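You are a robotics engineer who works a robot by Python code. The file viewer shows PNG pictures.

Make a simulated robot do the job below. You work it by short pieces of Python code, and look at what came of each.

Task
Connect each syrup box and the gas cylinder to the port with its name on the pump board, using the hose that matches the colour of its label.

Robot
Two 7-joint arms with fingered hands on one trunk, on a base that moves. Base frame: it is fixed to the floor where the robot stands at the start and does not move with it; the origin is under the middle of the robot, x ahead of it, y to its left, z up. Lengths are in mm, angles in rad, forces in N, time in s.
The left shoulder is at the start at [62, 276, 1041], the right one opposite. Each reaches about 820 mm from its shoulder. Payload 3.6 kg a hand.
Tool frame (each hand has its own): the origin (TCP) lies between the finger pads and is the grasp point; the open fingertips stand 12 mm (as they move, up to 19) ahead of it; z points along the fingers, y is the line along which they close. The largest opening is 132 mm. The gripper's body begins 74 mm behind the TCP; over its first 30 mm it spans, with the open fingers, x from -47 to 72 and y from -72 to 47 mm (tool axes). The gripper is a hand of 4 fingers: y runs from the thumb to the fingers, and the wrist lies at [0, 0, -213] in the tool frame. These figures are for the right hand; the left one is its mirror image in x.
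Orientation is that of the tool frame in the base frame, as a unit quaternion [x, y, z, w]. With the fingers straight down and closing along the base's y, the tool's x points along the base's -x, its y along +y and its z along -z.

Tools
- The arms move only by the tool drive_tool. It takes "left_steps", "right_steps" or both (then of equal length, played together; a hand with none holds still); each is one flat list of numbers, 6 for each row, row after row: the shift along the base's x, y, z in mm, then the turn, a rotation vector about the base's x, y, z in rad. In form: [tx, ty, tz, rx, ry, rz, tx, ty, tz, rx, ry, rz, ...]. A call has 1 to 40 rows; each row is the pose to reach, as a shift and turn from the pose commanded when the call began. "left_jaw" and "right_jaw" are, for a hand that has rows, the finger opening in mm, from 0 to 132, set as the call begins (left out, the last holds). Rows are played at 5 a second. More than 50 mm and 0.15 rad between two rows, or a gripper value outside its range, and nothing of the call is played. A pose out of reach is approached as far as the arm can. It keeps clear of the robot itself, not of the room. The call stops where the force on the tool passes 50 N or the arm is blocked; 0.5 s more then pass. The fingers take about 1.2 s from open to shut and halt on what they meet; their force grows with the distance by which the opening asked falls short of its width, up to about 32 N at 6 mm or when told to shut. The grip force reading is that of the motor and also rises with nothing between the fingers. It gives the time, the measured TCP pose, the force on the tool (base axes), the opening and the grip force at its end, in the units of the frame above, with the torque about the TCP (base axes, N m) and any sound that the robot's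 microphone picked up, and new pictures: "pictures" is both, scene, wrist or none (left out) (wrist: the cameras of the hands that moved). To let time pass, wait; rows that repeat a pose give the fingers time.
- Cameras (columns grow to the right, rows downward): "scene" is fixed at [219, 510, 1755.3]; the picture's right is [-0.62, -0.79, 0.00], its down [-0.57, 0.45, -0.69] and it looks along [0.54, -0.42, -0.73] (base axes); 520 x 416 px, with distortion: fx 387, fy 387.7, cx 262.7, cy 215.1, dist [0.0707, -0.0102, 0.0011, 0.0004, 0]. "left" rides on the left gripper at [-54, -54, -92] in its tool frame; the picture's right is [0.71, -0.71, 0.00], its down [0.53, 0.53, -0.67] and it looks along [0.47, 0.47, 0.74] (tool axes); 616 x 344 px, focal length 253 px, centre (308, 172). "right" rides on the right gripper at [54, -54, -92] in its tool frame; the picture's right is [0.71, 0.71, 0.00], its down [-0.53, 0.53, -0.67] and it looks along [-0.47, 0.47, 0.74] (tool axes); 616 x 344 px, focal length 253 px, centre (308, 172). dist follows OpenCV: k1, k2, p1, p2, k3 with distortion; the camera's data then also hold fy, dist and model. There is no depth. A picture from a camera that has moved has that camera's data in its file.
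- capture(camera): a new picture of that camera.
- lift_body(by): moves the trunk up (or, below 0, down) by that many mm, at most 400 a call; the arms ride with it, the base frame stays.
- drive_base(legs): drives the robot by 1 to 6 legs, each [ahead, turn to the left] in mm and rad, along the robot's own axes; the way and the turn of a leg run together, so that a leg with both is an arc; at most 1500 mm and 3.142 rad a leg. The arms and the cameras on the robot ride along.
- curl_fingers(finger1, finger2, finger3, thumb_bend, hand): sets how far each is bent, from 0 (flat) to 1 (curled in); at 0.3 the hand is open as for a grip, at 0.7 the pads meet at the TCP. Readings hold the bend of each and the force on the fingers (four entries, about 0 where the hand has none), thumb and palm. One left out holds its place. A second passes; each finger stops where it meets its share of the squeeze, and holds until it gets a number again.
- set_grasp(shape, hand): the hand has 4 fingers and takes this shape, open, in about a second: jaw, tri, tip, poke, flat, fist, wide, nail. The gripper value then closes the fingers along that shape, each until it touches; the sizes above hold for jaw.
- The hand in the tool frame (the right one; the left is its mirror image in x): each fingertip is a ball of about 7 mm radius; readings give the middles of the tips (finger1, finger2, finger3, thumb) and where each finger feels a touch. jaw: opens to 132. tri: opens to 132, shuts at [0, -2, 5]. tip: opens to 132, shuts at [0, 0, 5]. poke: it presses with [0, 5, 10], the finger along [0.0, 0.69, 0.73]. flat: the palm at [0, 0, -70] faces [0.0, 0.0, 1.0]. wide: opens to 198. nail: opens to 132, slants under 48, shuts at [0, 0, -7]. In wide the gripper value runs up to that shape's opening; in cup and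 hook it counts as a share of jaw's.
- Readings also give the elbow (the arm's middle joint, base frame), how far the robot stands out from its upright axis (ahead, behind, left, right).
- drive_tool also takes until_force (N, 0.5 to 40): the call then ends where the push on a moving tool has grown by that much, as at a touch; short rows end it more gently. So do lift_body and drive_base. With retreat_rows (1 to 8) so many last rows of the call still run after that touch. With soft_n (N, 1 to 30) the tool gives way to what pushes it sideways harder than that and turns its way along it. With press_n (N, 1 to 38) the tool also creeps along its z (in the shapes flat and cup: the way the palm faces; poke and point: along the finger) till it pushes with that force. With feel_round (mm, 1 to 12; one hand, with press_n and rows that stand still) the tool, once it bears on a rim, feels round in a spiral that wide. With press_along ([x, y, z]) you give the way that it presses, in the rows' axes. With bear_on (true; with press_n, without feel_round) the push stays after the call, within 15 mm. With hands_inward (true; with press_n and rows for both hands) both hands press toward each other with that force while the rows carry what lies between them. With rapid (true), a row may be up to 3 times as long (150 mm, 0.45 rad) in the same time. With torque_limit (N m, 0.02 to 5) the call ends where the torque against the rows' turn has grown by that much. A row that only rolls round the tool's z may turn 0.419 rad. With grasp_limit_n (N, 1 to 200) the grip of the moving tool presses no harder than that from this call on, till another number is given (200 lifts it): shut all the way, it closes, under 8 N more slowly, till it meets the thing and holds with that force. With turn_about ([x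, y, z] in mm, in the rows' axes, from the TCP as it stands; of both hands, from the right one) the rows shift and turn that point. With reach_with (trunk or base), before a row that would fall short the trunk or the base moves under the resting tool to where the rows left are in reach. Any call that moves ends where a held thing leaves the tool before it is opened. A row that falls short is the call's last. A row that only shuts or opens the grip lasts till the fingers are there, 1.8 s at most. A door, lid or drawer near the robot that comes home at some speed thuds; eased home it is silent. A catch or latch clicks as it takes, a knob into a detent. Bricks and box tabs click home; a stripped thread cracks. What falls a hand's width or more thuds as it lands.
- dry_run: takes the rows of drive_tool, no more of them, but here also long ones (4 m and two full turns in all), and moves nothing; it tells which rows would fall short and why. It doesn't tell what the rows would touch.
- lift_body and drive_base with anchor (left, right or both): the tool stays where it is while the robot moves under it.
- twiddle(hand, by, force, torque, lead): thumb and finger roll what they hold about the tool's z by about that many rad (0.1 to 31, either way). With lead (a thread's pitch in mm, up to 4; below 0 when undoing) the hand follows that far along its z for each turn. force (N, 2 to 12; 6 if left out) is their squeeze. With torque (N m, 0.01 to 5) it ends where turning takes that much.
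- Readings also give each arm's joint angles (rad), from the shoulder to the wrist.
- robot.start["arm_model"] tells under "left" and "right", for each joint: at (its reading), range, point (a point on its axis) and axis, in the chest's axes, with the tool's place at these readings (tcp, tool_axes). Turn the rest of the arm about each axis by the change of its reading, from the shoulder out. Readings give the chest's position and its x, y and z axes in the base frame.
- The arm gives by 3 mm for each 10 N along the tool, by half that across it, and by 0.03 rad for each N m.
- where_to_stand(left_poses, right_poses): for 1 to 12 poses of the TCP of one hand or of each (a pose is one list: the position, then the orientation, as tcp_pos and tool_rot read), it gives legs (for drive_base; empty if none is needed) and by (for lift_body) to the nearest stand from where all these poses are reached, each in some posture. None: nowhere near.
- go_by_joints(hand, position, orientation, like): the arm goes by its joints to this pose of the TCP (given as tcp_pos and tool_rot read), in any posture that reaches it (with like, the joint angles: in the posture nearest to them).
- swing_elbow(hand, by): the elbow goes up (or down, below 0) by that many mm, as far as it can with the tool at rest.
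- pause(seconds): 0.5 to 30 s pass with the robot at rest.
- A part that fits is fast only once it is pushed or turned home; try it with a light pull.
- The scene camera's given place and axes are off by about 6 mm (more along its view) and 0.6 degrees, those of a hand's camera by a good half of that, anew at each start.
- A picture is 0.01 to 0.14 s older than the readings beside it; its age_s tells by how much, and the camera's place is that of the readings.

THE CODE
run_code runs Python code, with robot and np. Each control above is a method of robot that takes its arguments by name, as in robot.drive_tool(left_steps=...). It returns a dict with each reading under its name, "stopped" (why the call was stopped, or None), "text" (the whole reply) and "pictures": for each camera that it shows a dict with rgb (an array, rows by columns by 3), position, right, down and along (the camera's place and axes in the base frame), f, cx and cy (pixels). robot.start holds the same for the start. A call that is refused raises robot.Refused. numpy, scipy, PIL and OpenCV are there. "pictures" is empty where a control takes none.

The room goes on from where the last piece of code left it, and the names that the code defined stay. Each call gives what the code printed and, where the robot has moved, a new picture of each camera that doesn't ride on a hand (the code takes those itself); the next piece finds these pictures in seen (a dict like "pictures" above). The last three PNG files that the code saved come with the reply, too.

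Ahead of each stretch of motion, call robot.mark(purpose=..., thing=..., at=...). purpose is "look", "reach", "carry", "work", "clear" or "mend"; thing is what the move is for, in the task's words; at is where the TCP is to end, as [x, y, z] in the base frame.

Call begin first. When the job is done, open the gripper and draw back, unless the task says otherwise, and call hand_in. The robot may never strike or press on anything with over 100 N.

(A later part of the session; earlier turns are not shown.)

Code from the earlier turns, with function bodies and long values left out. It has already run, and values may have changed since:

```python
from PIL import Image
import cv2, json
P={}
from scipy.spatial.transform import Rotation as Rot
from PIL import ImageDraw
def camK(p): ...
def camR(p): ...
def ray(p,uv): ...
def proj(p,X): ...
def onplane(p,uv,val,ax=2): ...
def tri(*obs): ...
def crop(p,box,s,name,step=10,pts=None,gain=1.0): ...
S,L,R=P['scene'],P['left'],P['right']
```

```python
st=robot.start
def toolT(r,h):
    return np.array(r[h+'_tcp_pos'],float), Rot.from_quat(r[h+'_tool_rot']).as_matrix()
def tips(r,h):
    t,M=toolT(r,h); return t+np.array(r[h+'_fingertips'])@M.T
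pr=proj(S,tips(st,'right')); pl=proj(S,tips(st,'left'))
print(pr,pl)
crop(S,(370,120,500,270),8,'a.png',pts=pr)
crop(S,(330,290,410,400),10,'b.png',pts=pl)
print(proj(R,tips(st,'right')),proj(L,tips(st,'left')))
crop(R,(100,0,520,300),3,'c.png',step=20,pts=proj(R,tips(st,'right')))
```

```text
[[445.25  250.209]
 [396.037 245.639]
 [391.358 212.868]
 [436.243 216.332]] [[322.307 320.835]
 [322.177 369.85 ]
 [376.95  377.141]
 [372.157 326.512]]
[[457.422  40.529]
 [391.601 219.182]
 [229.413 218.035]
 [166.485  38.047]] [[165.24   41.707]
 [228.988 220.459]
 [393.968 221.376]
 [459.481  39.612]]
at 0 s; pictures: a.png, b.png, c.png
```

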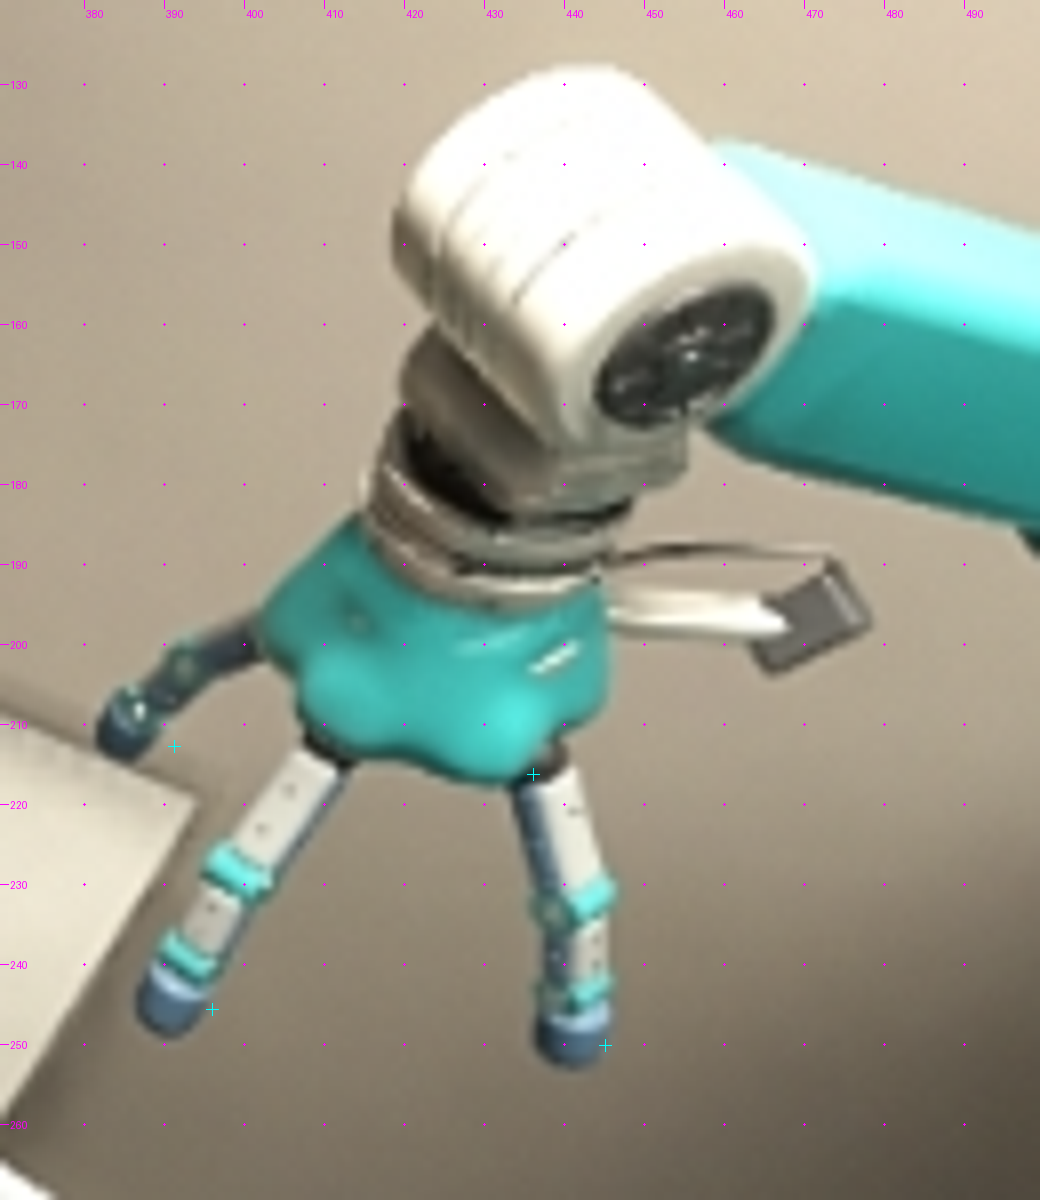

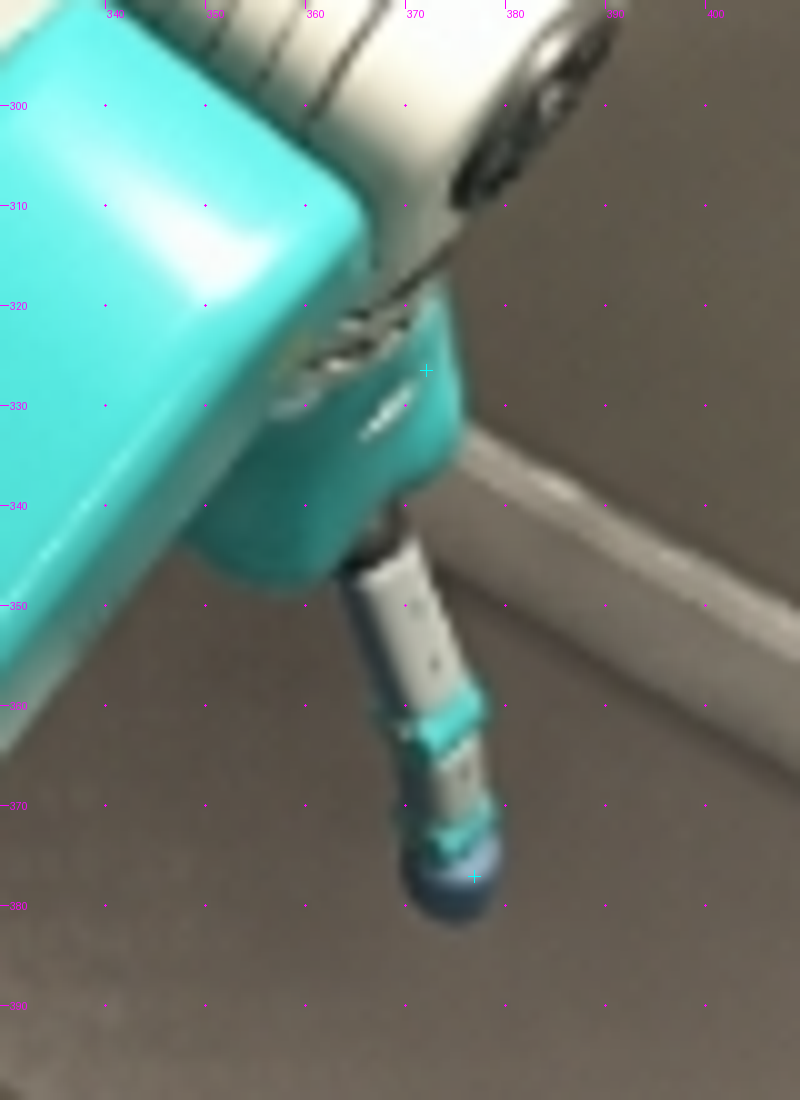

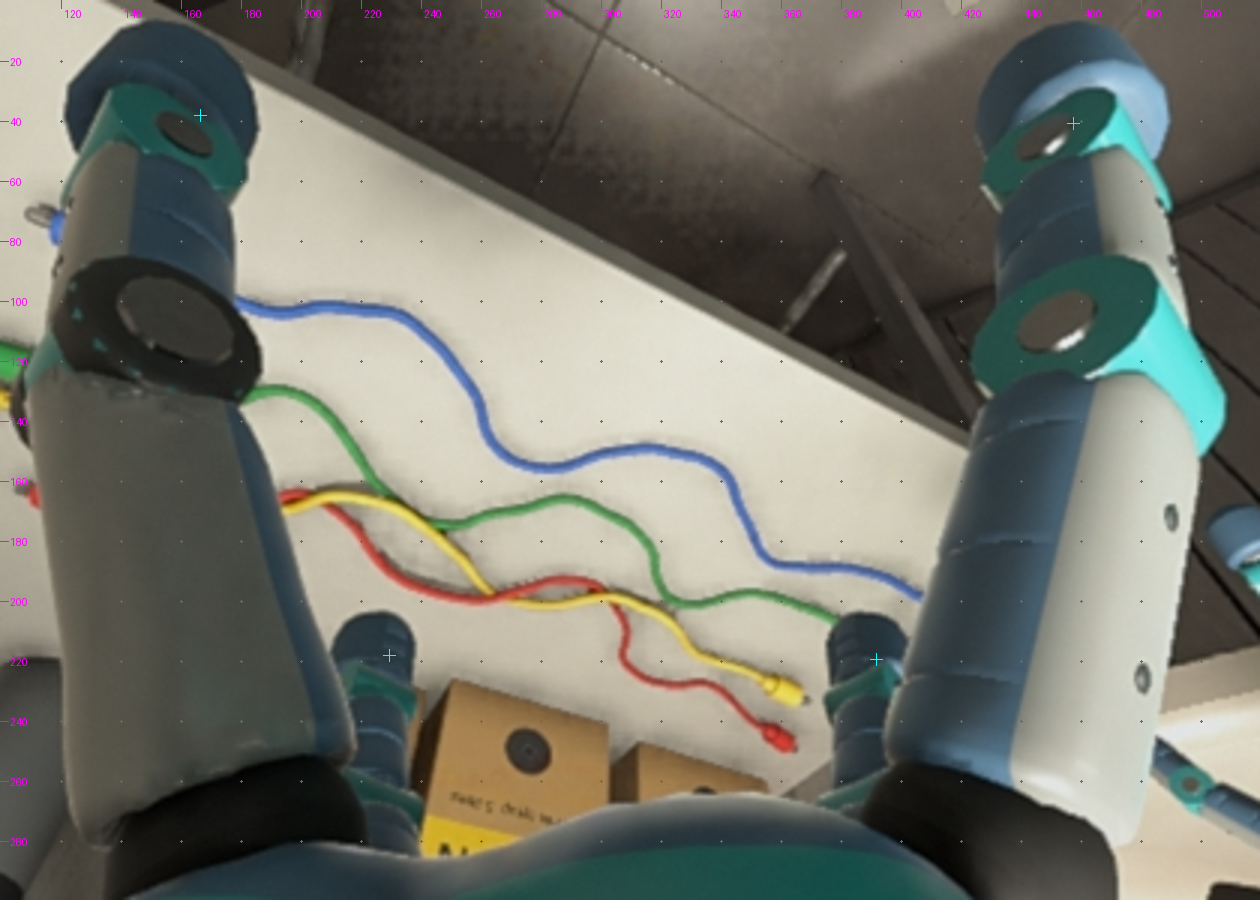

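```python
from scipy.optimize import least_squares
CAMS=['scene','left','right']
for c in CAMS: P[c]['cam']=c
CORR={c:np.zeros(6) for c in CAMS}
def fix(p,corr=None):
    c=(corr or CORR)[p['cam']]; M=camR(p); M2=M@Rot.from_rotvec(c[3:]).as_matrix()
    q=dict(p); q['position']=np.array(p['position'])+M@c[:3]; q['right'],q['down'],q['along']=M2.T; return q
OBS=[] # (pic, name or xyz, uv, sigma)
def ob(p,n,uv,s=0.7): OBS.append((p,n,np.array(uv,float),s))
tr=tips(st,'right'); tl=tips(st,'left')
ob(S,tr[0],(440.8,248.7));ob(S,tr[1],(390.6,244.8));ob(S,tr[2],(385.2,210.8));ob(S,tl[2],(374.7,377.3))
t,M=toolT(st,'right'); nom=np.array([[73,0,5],[0,73,5],[-73,0,5],[0,-73,5.]])
for X,uv in zip(t+nom@M.T,[(457.5,38),(388.5,217.5),(223.5,216.5),(153.5,38)]): ob(R,X,uv,2.5)
t,M=toolT(st,'left')
for X,uv in zip(t+(nom*[-1,1,1])@M.T,[(146.5,52),(220,227),(387,227),(456,52)]): ob(L,X,uv,2.5)
for n,a,(q,b) in [('p_blueL',(244.5,371.5),(L,(99.5,44))),('p_blueLtip',(238.3,380.5),(L,(99.5,67))),('p_greenLtip',(232.8,357.5),(L,(46,9.5))),
  ('p_yellowL',(214.5,321.3),(R,(362,230.3))),('p_redL',(186.5,321.5),(R,(360,246.5))),('p_yellowR',(325.5,195.5),(R,(84.5,128.3))),('p_greenR',(330.3,203.5),(R,(100,119))),
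  ('LEMONbox',(217,249),(R,(275.7,250))),('s_lemR',(232.5,243),(R,(250.5,225.7))),('s_lemL',(202,275),(R,(302.3,241))),('s_colaR',(191,282),(R,(312.5,246.7))),('s_colaL',(152.3,320.5),(R,(355,260)))]:
    ob(S,n,a);ob(q,n,b)
def bundle(extra=None,x_extra=(),verbose=True):
    names=sorted({o[1] for o in OBS if isinstance(o[1],str)})
    X0=[]
    for n in names:
        oo=[(fix(o[0]),o[2]) for o in OBS if isinstance(o[1],str) and o[1]==n]
        X0.append(tri(*oo)[0] if len(oo)>1 else oo[0][0]['position']+ray(*oo[0])[1]*800)
    x0=np.r_[np.concatenate([CORR[c] for c in CAMS]),np.ravel(X0),x_extra]
    def unpack(x):
        return {c:x[6*i:6*i+6] for i,c in enumerate(CAMS)},dict(zip(names,x[18:18+3*len(names)].reshape(-1,3))),x[18+3*len(names):]
    def res(x):
        co,pt,ex=unpack(x); r=[]; cache={}
        for p,n,uv,s in OBS:
            if id(p) not in cache: cache[id(p)]=fix(p,co)
            r+=list((proj(cache[id(p)],pt[n] if isinstance(n,str) else n)-uv)/s)
        r+=list(co['scene']/[4,4,7,.008,.008,.008])+list(co['left']/[2.5,2.5,3.5,.005,.005,.005])+list(co['right']/[2.5,2.5,3.5,.005,.005,.005])
        if extra: r+=list(extra(pt,ex))
        return np.array(r)
    sol=least_squares(res,x0,x_scale=np.r_[[1,1,1,.002,.002,.002]*3,np.ones(len(x0)-18)],loss='soft_l1',f_scale=2)
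    co,pt,ex=unpack(sol.x); CORR.update(co)
    if verbose:
        for c in CAMS: print(c,co[c][:3],np.degrees(co[c][3:]))
        rr=res(sol.x)
        for i,o in enumerate(OBS):
            if np.abs(rr[2*i:2*i+2]).max()>1.8: print('  big',o[0]['cam'],o[1],rr[2*i:2*i+2]*o[3])
        print('ex',ex,'cost',sol.cost)
    return pt,ex
def extra(pt,ex):
    r=[]
    for n,X in pt.items():
        if n.startswith('s_'): r.append((X[2]-ex[0])/0.5)
        if n.startswith('p_'): r.append((X[2]-ex[0]-10)/1.5)
    return r
PT,EX=bundle(extra,[790])
for n in PT: print(n,PT[n])
```

```text
scene [ 0.235 -0.768  8.231] [-0.05   0.822  0.609]
left [ 3.917 -4.921  2.934] [-0.016  0.07   0.039]
right [ 2.751 -1.07   1.377] [-0.481  0.003 -0.074]
ex [803.169] cost 17.75214067300856
LEMONbox [860.315 158.572 849.77 ]
p_blueL [537.466 302.941 813.065]
p_blueLtip [530.1   327.317 813.538]
p_greenLtip [581.982 305.255 813.266]
p_greenR [ 805.027 -269.832  812.921]
p_redL [736.732 343.225 813.427]
p_yellowL [689.253 286.768 813.622]
p_yellowR [ 842.589 -282.738  813.32 ]
s_colaL [802.187 409.018 803.129]
s_colaR [839.928 267.168 803.177]
s_lemL [840.361 228.928 803.12 ]
s_lemR [881.878  89.002 803.143]
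at 0 s; pictures: none, as the robot has not moved
```

```python
zs=803
Sf,Lf,Rf=fix(S),fix(L),fix(R)
print('shelf corners',onplane(Lf,(197,126),zs),onplane(Sf,(394,219),zs),onplane(Sf,(256,159),zs),onplane(Rf,(77,234),zs))
print('left edge',onplane(Sf,(160,343),zs),onplane(Sf,(234,399),zs),onplane(Lf,(0,47),zs))
print('front edge',onplane(Sf,(368,263),zs),onplane(Lf,(234,0),zs),onplane(Rf,(180,24),zs),onplane(Rf,(420,148),zs))
print('tonic corner',onplane(Sf,(254.5,210),zs))
plugs={'redL':((177,327.5),(194,317.5)),'yellowL':((207.5,329),(221,315.5)),'greenL':((232.6,358),(242.5,339.5)),'blueL':((238.3,380.8),(250.5,362.5)),
'redR':((303,192.8),(300.3,201)),'yellowR':((328.5,191.5),(322.5,199.5)),'greenR':((333,199),(328,208)),'blueR':((355.5,217),(349.7,225.5))}
for n,(a,b) in plugs.items():
    A=onplane(Sf,a,zs+10);B=onplane(Sf,b,zs+10);d=A-B
    print(n,A,B,np.linalg.norm(d),np.degrees(np.arctan2(d[1],d[0])))
# top view
def topview(p,z,name,x0=300,x1=1300,y0=-500,y1=700,s=1.0,pts=None):
    xs=np.arange(x1,x0,-1/s);ys=np.arange(y1,y0,-1/s)
    Y,X=np.meshgrid(ys,xs);W=np.c_[X.ravel(),Y.ravel(),np.full(X.size,z)]
    K,d=camK(p);Xc=(W-p['position'])@camR(p);n=Xc[:,:2]/Xc[:,2:];r2=(n**2).sum(1,keepdims=True)
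    nd=n*(1+d[0]*r2+d[1]*r2**2)+np.c_[2*d[2]*n[:,0]*n[:,1]+d[3]*(r2[:,0]+2*n[:,0]**2),d[2]*(r2[:,0]+2*n[:,1]**2)+2*d[3]*n[:,0]*n[:,1]]
    uv=nd*[K[0,0],K[1,1]]+K[:2,2]; uv[(Xc[:,2]<=0)|(r2[:,0]>3)]=-10
    im=cv2.remap(p['rgb'],uv[:,0].reshape(X.shape).astype(np.float32),uv[:,1].reshape(X.shape).astype(np.float32),cv2.INTER_CUBIC)
    im=Image.fromarray(im);dr=ImageDraw.Draw(im); g=100 if s<2 else (20 if s<5 else 10)
    for x in range(int(np.ceil(x0/g)*g),int(x1),g):
        dr.text((2,(x1-x)*s),str(x),fill=(255,0,255))
        for y in range(int(np.ceil(y0/g)*g),int(y1),g):
            u,v=(y1-y)*s,(x1-x)*s;dr.ellipse([u-1.5,v-1.5,u+1.5,v+1.5],fill=(255,0,255))
    for y in range(int(np.ceil(y0/g)*g),int(y1),g): dr.text(((y1-y)*s,2),str(y),fill=(255,0,255))
    if pts is not None:
        for q in np.atleast_2d(pts):
            u,v=(y1-q[1])*s,(x1-q[0])*s; dr.line([(u-6,v),(u+6,v)],fill=(0,255,255));dr.line([(u,v-6),(u,v+6)],fill=(0,255,255))
    im.save(name)
topview(Sf,zs+5,'a.png');topview(Rf,zs+5,'b.png');topview(Lf,zs+5,'c.png',x0=0,x1=900,y0=-200,y1=900)
```

```text
shelf corners [419.206 329.141 803.   ] [ 628.671 -387.618  803.   ] [1164.641 -229.433  803.   ] [1229.133 -206.681  803.   ]
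left edge [733.824 423.597 803.   ] [507.161 356.775 803.   ] [614.109 387.276 803.   ]
front edge [ 564.182 -181.748  803.   ] [463.134 178.386 803.   ] [ 585.765 -243.35   803.   ] [462.882 165.148 803.   ]
tonic corner [951.679 -53.853 803.   ]
redL [737.738 370.669 813.   ] [733.985 321.752 813.   ] 49.06082129038704 85.61332835234317
yellowL [684.13  312.076 813.   ] [693.517 263.253 813.   ] 49.716959615975384 100.88319944614888
greenL [581.821 306.125 813.   ] [604.159 258.987 813.   ] 52.163352571343374 115.35472956687883
blueL [529.857 327.219 813.   ] [545.452 278.848 813.   ] 50.82270004423124 107.86982247028703
redR [ 902.757 -232.833  813.   ] [ 878.608 -197.45   813.   ] 42.83852065039003 -55.68598427996937
yellowR [ 851.122 -307.172  813.   ] [ 835.822 -262.065  813.   ] 47.63053297701423 -71.26416953635638
greenR [ 814.794 -291.969  813.   ] [ 795.035 -247.212  813.   ] 48.925193926421365 -66.18043947741316
blueR [ 708.949 -287.612  813.   ] [ 695.376 -244.531  813.   ] 45.16883279700465 -72.51309826890227
at 0 s; pictures: a.png, b.png, c.png
```

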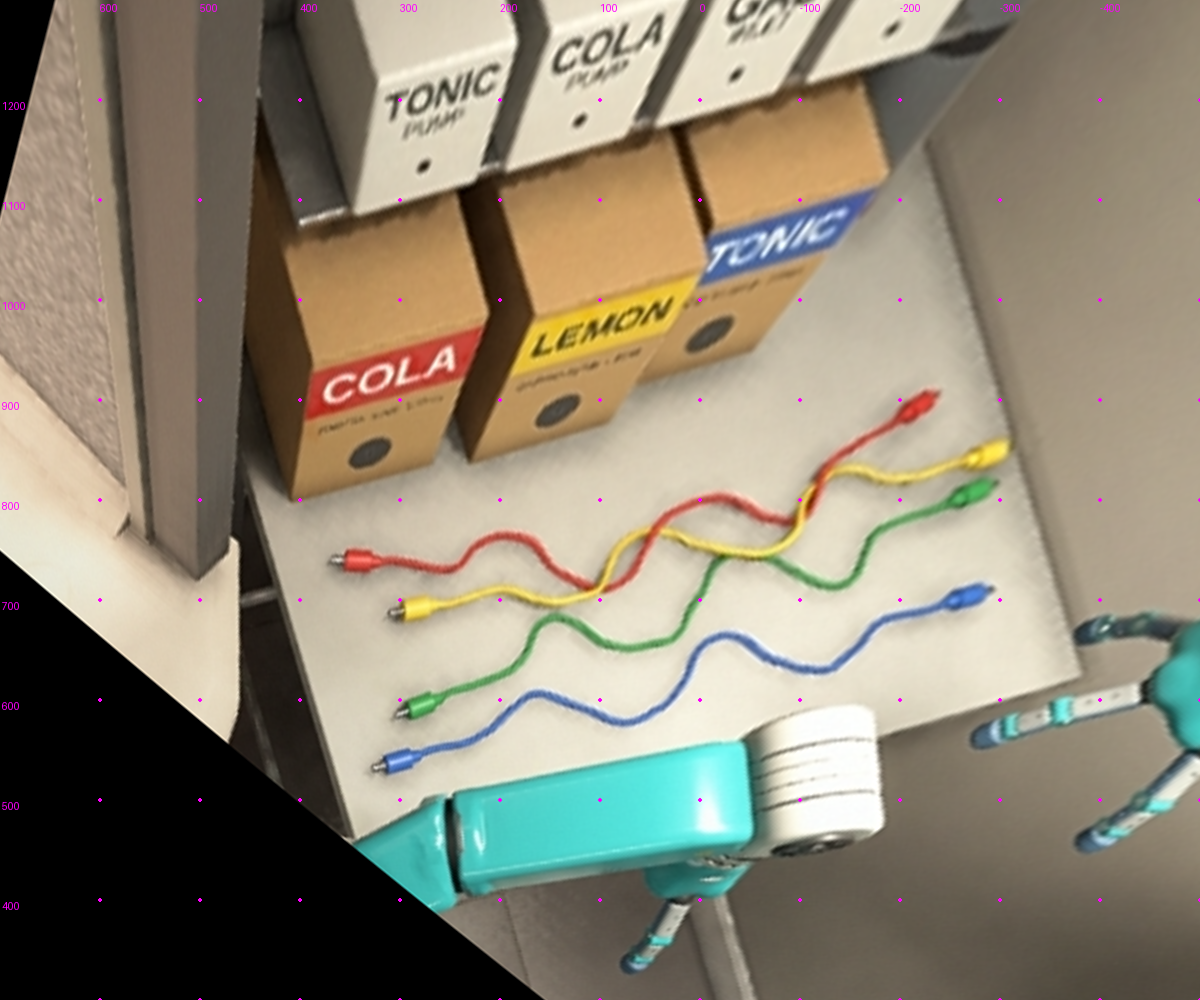

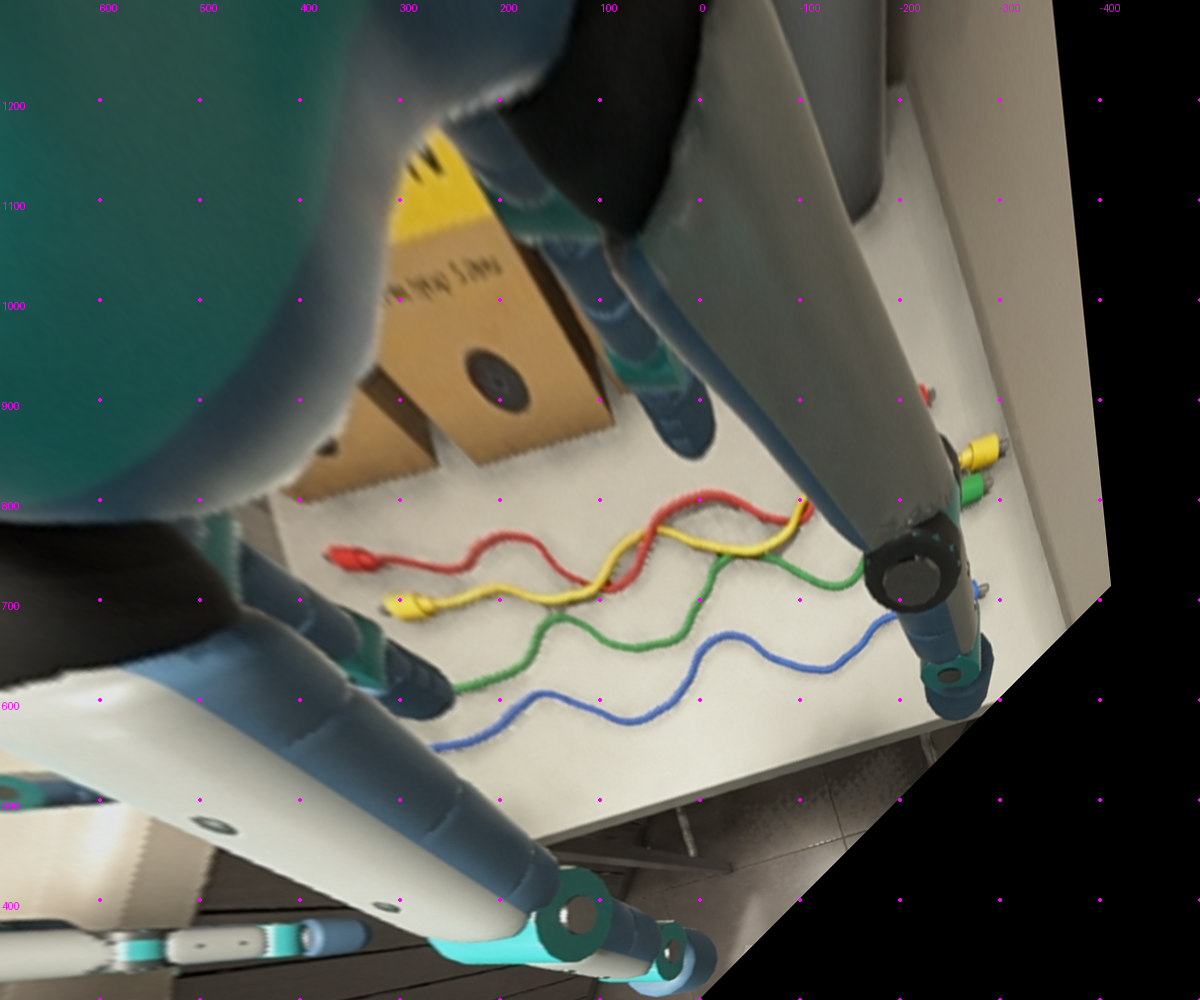

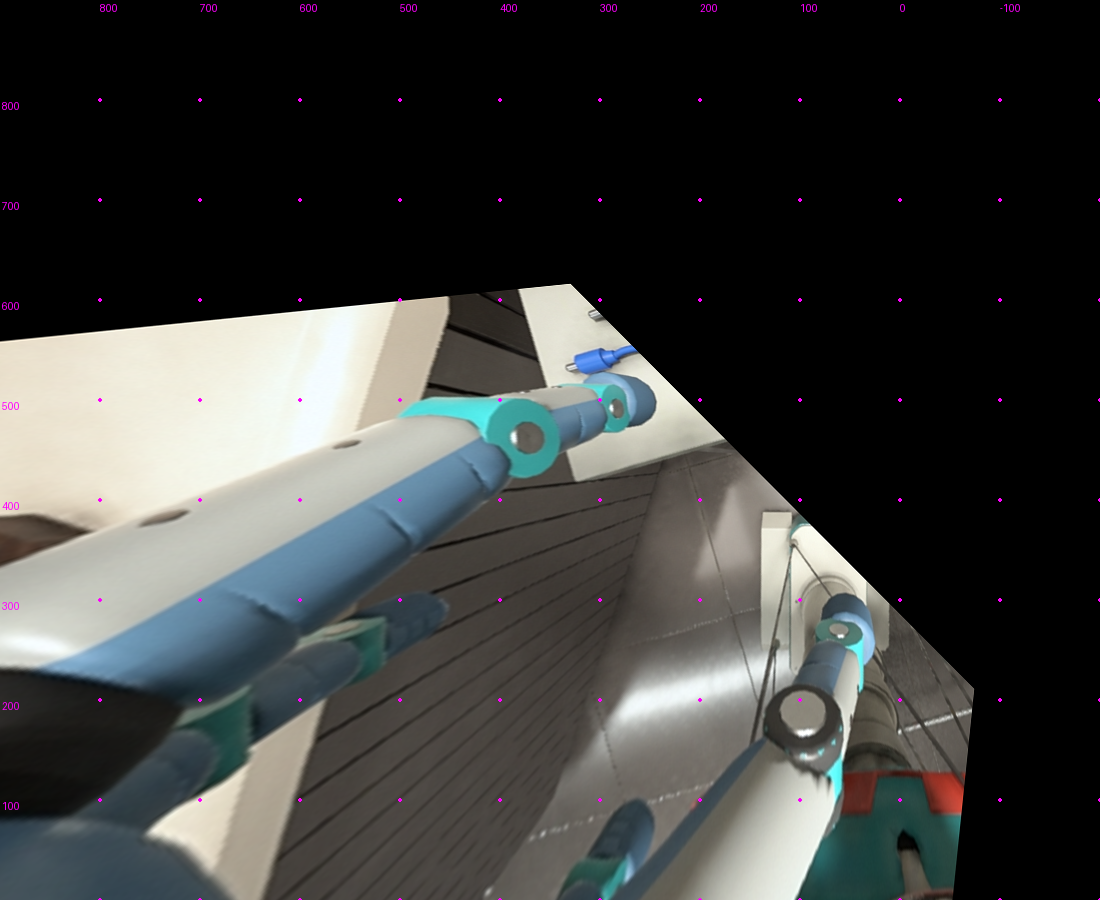

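```python
crop(S,(0,0,260,416),3,'a.png',step=20)
crop(R,(330,0,616,344),4,'b.png',step=20,gain=1.3)
crop(L,(0,0,616,344),2,'c.png',step=20,gain=1.3)
```

```text
at 0 s; pictures: a.png, b.png, c.png
```

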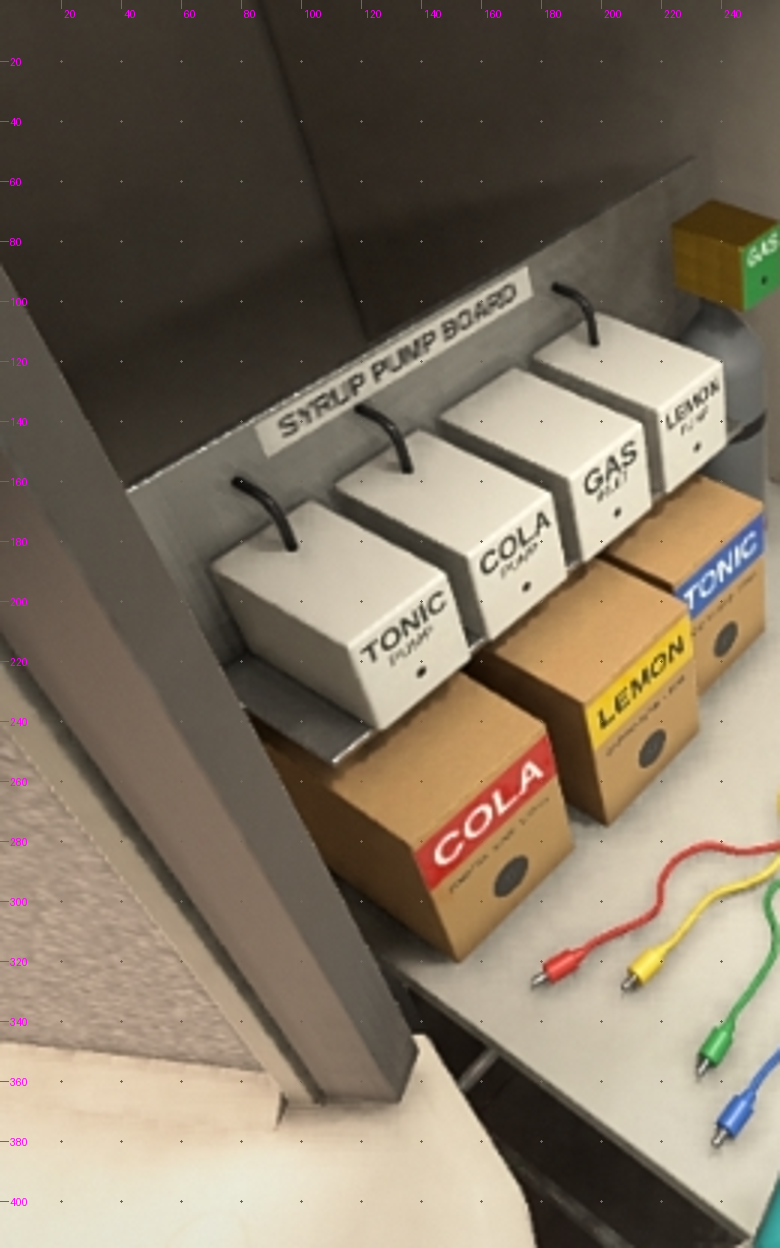

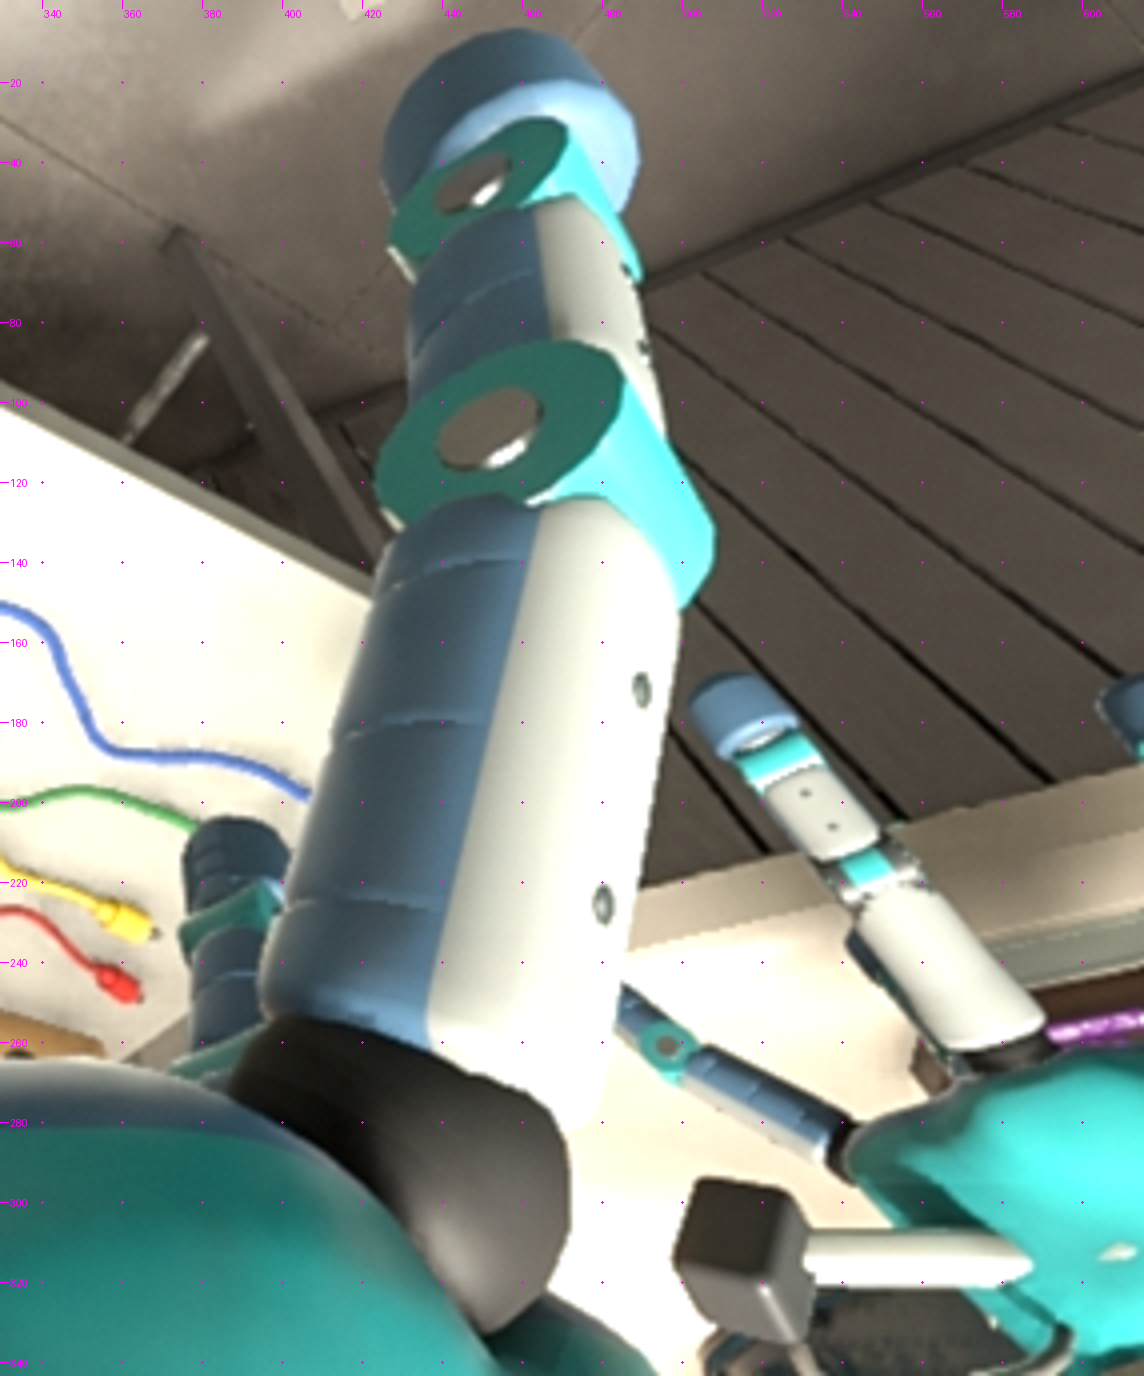

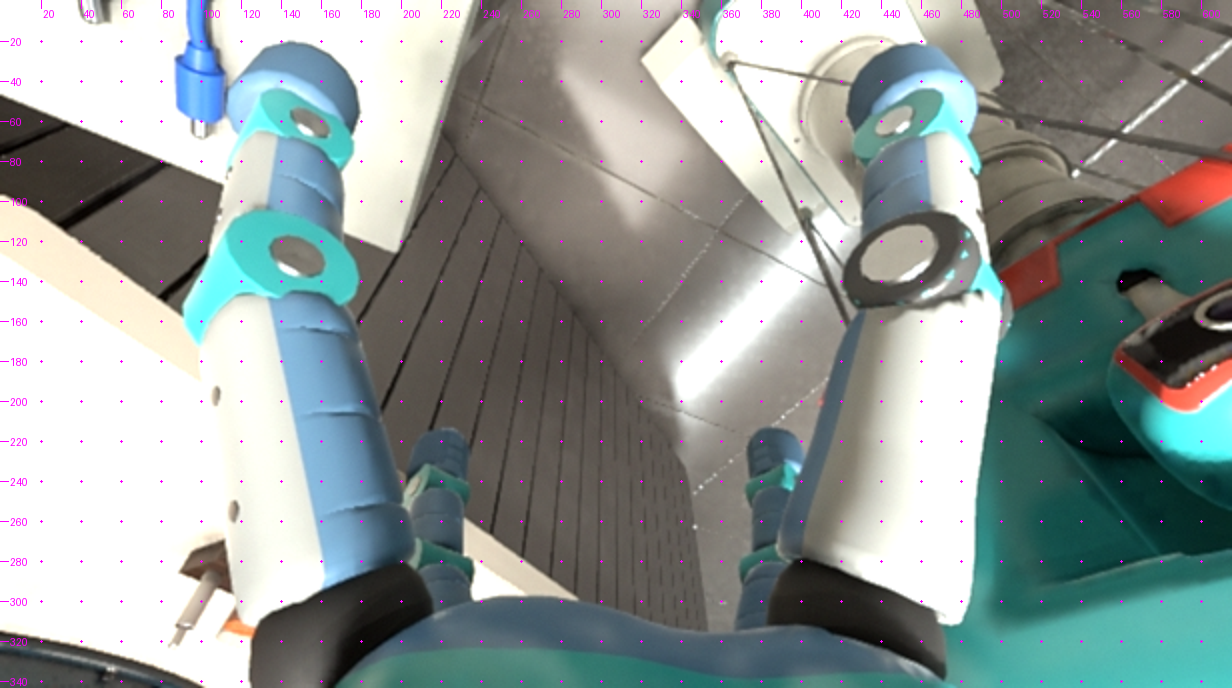

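```python
yaw0=np.radians(16.3); O=np.array([524,-29,0.]); RS=Rot.from_euler('z',yaw0).as_matrix()
def s2b(q): return O+RS@np.array(q,float)
def b2s(X): return (np.array(X,float)-O)@RS
def plane2(p,a,b):
    o,v=ray(p,a);_,w=ray(p,b);n=np.cross(v,w);return o,n/np.linalg.norm(n)
def hit(p,uv,pl):
    o,v=ray(p,uv);return o+v*((pl[0]-o)@pl[1])/(v@pl[1])
print('counter floor line');
for uv in [(222,68),(280,150),(340,225),(352,310)]: X=onplane(Lf,uv,0);print(X,b2s(X))
for uv in [(490,70),(616,18),(410,103)]: X=onplane(Rf,uv,0);print(X,b2s(X))
print('counter top edge')
pl=plane2(Lf,(0,125),(100,190))
for uv in [(486,237),(540,224),(616,210)]: X=hit(Rf,uv,pl);print(X,b2s(X))
print('counter lower edge')
pl=plane2(Lf,(20,105),(290,300))
for uv in [(488,223),(530,213),(610,192)]: X=hit(Rf,uv,pl);print(X,b2s(X))
for z in (900,950,1000):
  print(z,[b2s(onplane(Sf,uv,z)).round() for uv in [(141,346),(133,367),(138,349),(165,378),(176,400),(177,416)]])
print('leg',b2s(onplane(Rf,(373,58),0)))
print('wall skirt',[b2s(onplane(Sf,uv,0)).round() for uv in [(378,347),(410,366),(470,400)]])
print('base',[onplane(Lf,uv,200).round() for uv in [(320,30),(345,7),(400,110)]],[onplane(Lf,uv,0).round() for uv in [(320,30),(345,7),(400,110)]])
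print('robot in shelf frame',b2s([0,0,0]))
for n in PT: print(n,b2s(PT[n]))
# pumps: for assumed face depth
for u in (400,450,500):
    pl=(s2b([u,0,0]),RS[:,0])
    print(u,[b2s(hit(Sf,uv,pl)).round() for uv in [(140,223.5),(175,195),(205.4,170.4),(232,148.6),(254.3,93),(126,242.5),(115.5,214.5),(110.5,254)]])
print('box backs/top',[b2s(hit(Sf,uv,(PT['s_colaL'],RS[:,0]))).round() for uv in [(137,283.5),(181.5,242),(170,291.5)]])
```

```text
counter floor line
[422.16  632.564   0.   ] [ 87.932 663.556   0.   ]
[-34.481 788.674   0.   ] [-306.539  941.555    0.   ]
[-775.889  995.083    0.   ] [-960.214 1347.756    0.   ]
[-2105.593  1941.402     0.   ] [-1970.871  2629.242     0.   ]
[125.133 722.36    0.   ] [-171.953  833.108    0.   ]
[-312.823  863.762    0.   ] [-552.619 1091.746    0.   ]
[471.291 610.504   0.   ] [128.897 628.593   0.   ]
counter top edge
[479.615 511.761 825.438] [109.173 531.483 825.438]
[370.173 553.409 821.233] [ 15.819 602.173 821.233]
[254.514 531.591 858.013] [-101.314  613.694  858.013]
counter lower edge
[458.479 503.018 798.84 ] [ 86.433 529.023 798.84 ]
[373.218 525.989 802.248] [ 11.046 575.001 802.248]
[222.829 593.244 789.136] [-114.422  681.762  789.136]
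900 [array([311., 427., 900.]), array([290., 469., 900.]), array([311., 436., 900.]), array([216., 447., 900.]), array([166., 466., 900.]), array([143., 487., 900.])]
950 [array([285., 437., 950.]), array([265., 477., 950.]), array([285., 445., 950.]), array([195., 456., 950.]), array([148., 474., 950.]), array([127., 493., 950.])]
1000 [array([ 258.,  447., 1000.]), array([ 240.,  484., 1000.]), array([ 258.,  455., 1000.]), array([ 174.,  465., 1000.]), array([ 130.,  482., 1000.]), array([ 110.,  500., 1000.])]
leg [ 46.118 326.569   0.   ]
wall skirt [array([-125., -378.,    0.]), array([-275., -378.,    0.]), array([-524., -385.,    0.])]
base [array([272., 216., 200.]), array([264., 121., 200.]), array([-150.,  187.,  200.])] [array([233., 242.,   0.]), array([223., 126.,   0.]), array([-284.,  206.,    0.])]
robot in shelf frame [-494.799  174.904    0.   ]
LEMONbox [375.442  85.64  849.77 ]
p_blueL [106.089 314.819 813.065]
p_blueLtip [105.861 340.283 813.538]
p_greenLtip [149.465 304.546 813.266]
p_greenR [ 202.137 -310.026  812.921]
p_redL [308.653 297.556 813.427]
p_yellowL [247.236 256.695 813.622]
p_yellowR [ 234.568 -332.956  813.32 ]
s_colaL [389.942 342.335 803.129]
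s_colaR [386.354 195.594 803.177]
s_lemL [376.037 158.768 803.12 ]
s_lemR [376.612  12.815 803.143]
400 [array([ 400.,  282., 1124.]), array([ 400.,  173., 1124.]), array([ 400.,   65., 1124.]), array([ 400.,  -43., 1124.]), array([ 400., -147., 1235.]), array([ 400.,  327., 1105.]), array([ 400.,  325., 1190.]), array([ 400.,  367., 1108.])]
450 [array([ 450.,  252., 1066.]), array([ 450.,  134., 1066.]), array([ 450.,   16., 1065.]), array([ 450., -103., 1066.]), array([ 450., -217., 1187.]), array([ 450.,  301., 1045.]), array([ 450.,  300., 1138.]), array([ 450.,  345., 1048.])]
500 [array([ 500.,  223., 1007.]), array([ 500.,   95., 1008.]), array([ 500.,  -34., 1007.]), array([ 500., -162., 1007.]), array([ 500., -286., 1140.]), array([500., 276., 985.]), array([ 500.,  275., 1086.]), array([500., 324., 988.])]
box backs/top [array([390., 343., 978.]), array([390., 194., 980.]), array([390., 267., 844.])]
at 0 s; pictures: none, as the robot has not moved
```

```python
robot.mark(purpose="reach",thing="red hose's left plug",at=[730,335,820])
r=robot.set_grasp(shape='poke',hand='right')
print(r['text'])
def cap(c):
    p=robot.capture(camera=c)['pictures'][c]; p['cam']=c; return p
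p=cap('right'); crop(p,(0,0,616,344),2,'a.png',step=50)
p=cap('scene'); crop(p,(370,120,500,270),6,'b.png',pts=proj(fix(p),tips(r,'right')))
```

```text
time_s: 1.6
left_tcp_pos: [387.5, 158.3, 1002.7]
left_tool_rot: [0.0, 1.0, -0.001, -0.001]
left_contact_force: [0.3, -0.6, 0.4]
left_ft_torque: [-0.03, 0.0, 0.01]
left_grip_width: 132.0
left_grasp_force: 0.0
left_shape: jaw
left_bend: [0.3, 0.3, 0.3, 0.3]
left_finger forces: [0.0, 0.0, 0.1, 0.0, 0.0, 0.0]
left_fingertips: [[-73.1, 0.5, 4.7], [0.2, 72.8, 5.1], [73.3, 0.1, 4.7], [-0.3, -73.0, 5.0]]
left_joint angles: [1.646, 0.904, -0.827, 1.937, -1.237, 1.957, -0.091]
left_elbow: [335.4, 416.9, 1100.6]
right_tcp_pos: [464.0, -129.1, 1087.4]
right_tool_rot: [0.0, 1.0, 0.001, -0.001]
right_contact_force: [1.0, 0.3, -0.2]
right_ft_torque: [0.0, -0.01, 0.02]
right_grip_width: 0.0
right_grasp_force: 0.0
right_shape: poke
right_bend: [0.77, 0.76, 0.77, 0.93]
right_finger forces: [0.0, 0.1, 0.1, 0.0, 0.0, 0.0]
right_fingertips: [[17.9, -0.3, -25.7], [0.6, 18.3, -23.8], [-17.8, 0.4, -25.7], [0.2, 2.7, 4.8]]
right_joint angles: [1.944, 0.773, -1.012, 1.388, 1.899, -2.011, -0.407]
right_elbow: [336.5, -356.2, 1169.6]
trunk travel left (down, up): [-300.0, 376.0]
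robot x, y, heading: [-1.1, -3.0, -0.001]
stands out: [534.0, 250.0, 487.0, 427.0]
chest position: [21.2, 0.3, 1021.7]
chest axes: [[0.9953, 0.0, -0.0964], [0.0, 1.0, 0.0], [0.0964, 0.0, 0.9953]]
at 2 s; pictures: scene, a.png, b.png
```

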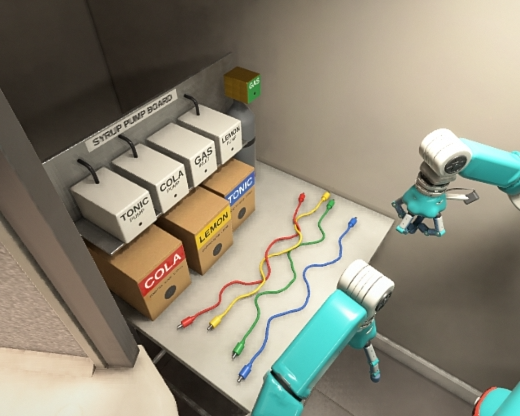

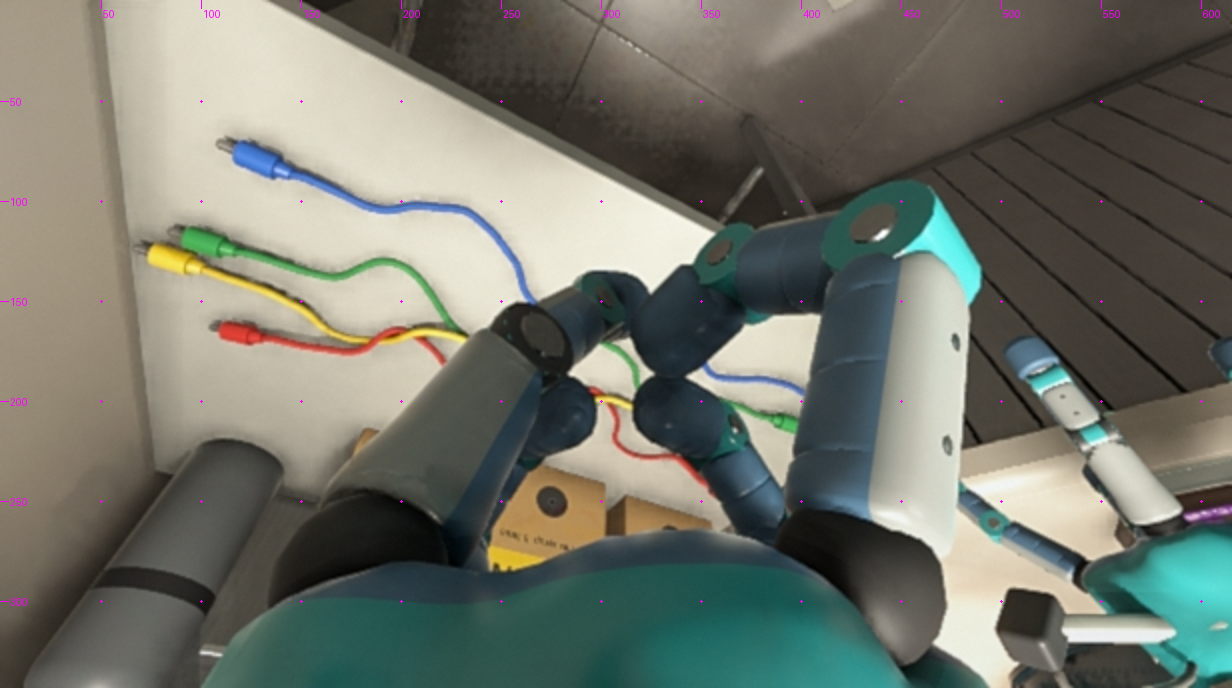

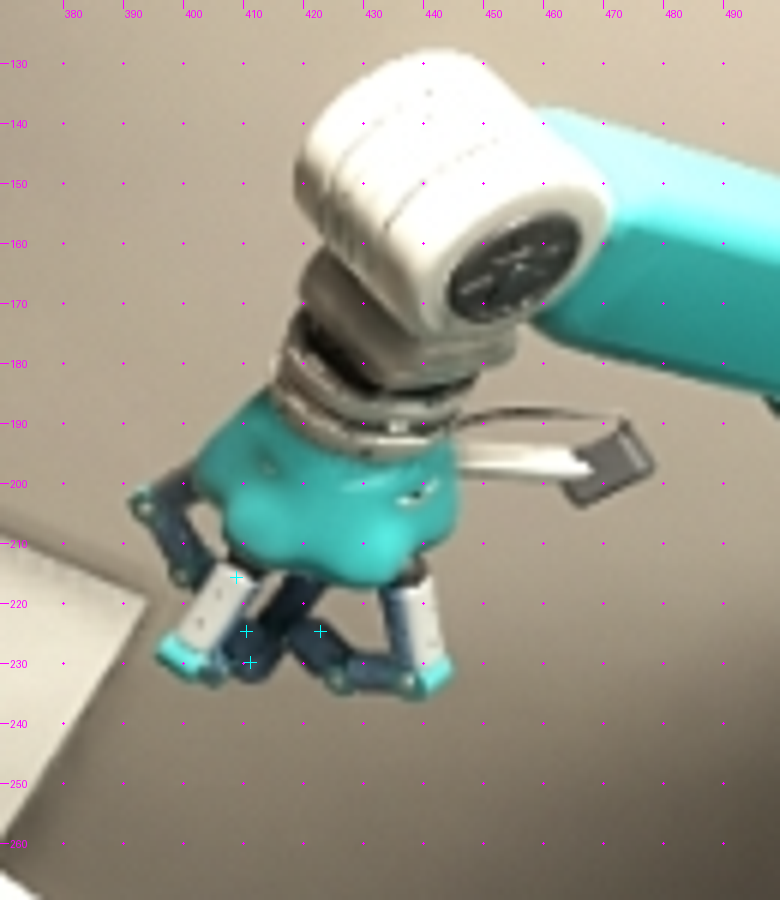

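```python
def intool(p,r,h,uv,val,ax):
    t,M=toolT(r,h); o,v=ray(fix(p),uv); o=(o-t)@M; v=v@M; return o+v*(val-o[ax])/v[ax]
p=cap('right')
print('hook PIP,DIP',[intool(p,r,'right',uv,-8,1) for uv in [(436,111),(361,125)]])
print('open PIP,DIP',[intool(R,st,'right',uv,-8,1) for uv in [(452,107),(448,46)]])
ob(S,'p_blueR',(352.3,221.3)); ob(p,'p_blueR',(127.5,78.5)); ob(S,'p_redR',(301.3,196.8)); ob(p,'p_redR',(118,165.8))
ob(p,'p_greenR',(100,119.5));ob(p,'p_yellowR',(84.5,128.3))
R2=p
r=robot.curl_fingers(finger2=0.53,thumb_bend=0.53,hand='right')
print({k:r[k] for k in r if k.startswith('right')})
p=cap('right'); crop(p,(0,0,616,344),2,'a.png',step=50)
p=cap('scene'); crop(p,(370,120,500,270),6,'b.png',pts=proj(fix(p),tips(r,'right')))
```

```text
hook PIP,DIP [array([ 54.828,  -8.   , -33.973]), array([ 34.618,  -8.   , -17.59 ])]
open PIP,DIP [array([ 57.964,  -8.   , -35.889]), array([ 67.276,  -8.   , -11.234])]
{'right_tcp_pos': [463.7, -129.2, 1088.0], 'right_tool_rot': [-0.001, 1.0, 0.001, -0.001], 'right_contact_force': [0.2, -0.4, 0.3], 'right_mean force': [-0.13, 0.04, -0.05], 'right_ft_torque': [-0.02, 0.0, -0.01], 'right_grip_width': 30.7, 'right_grasp_force': 0.2, 'right_shape': 'fingers', 'right_bend': [0.76, 0.57, 0.76, 0.54], 'right_finger forces': [0.0, 0.0, 0.0, 0.0, 0.1, 0.0], 'right_fingertips': [[18.8, 0.0, -26.5], [-0.2, 29.4, 2.0], [-19.2, 0.1, -27.0], [-0.5, -30.5, 2.1]], 'right_joint angles': [1.946, 0.773, -1.011, 1.386, 1.901, -2.014, -0.407], 'right_elbow': [340.2, -354.5, 1171.1]}
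at 4 s; pictures: scene, a.png, b.png
```

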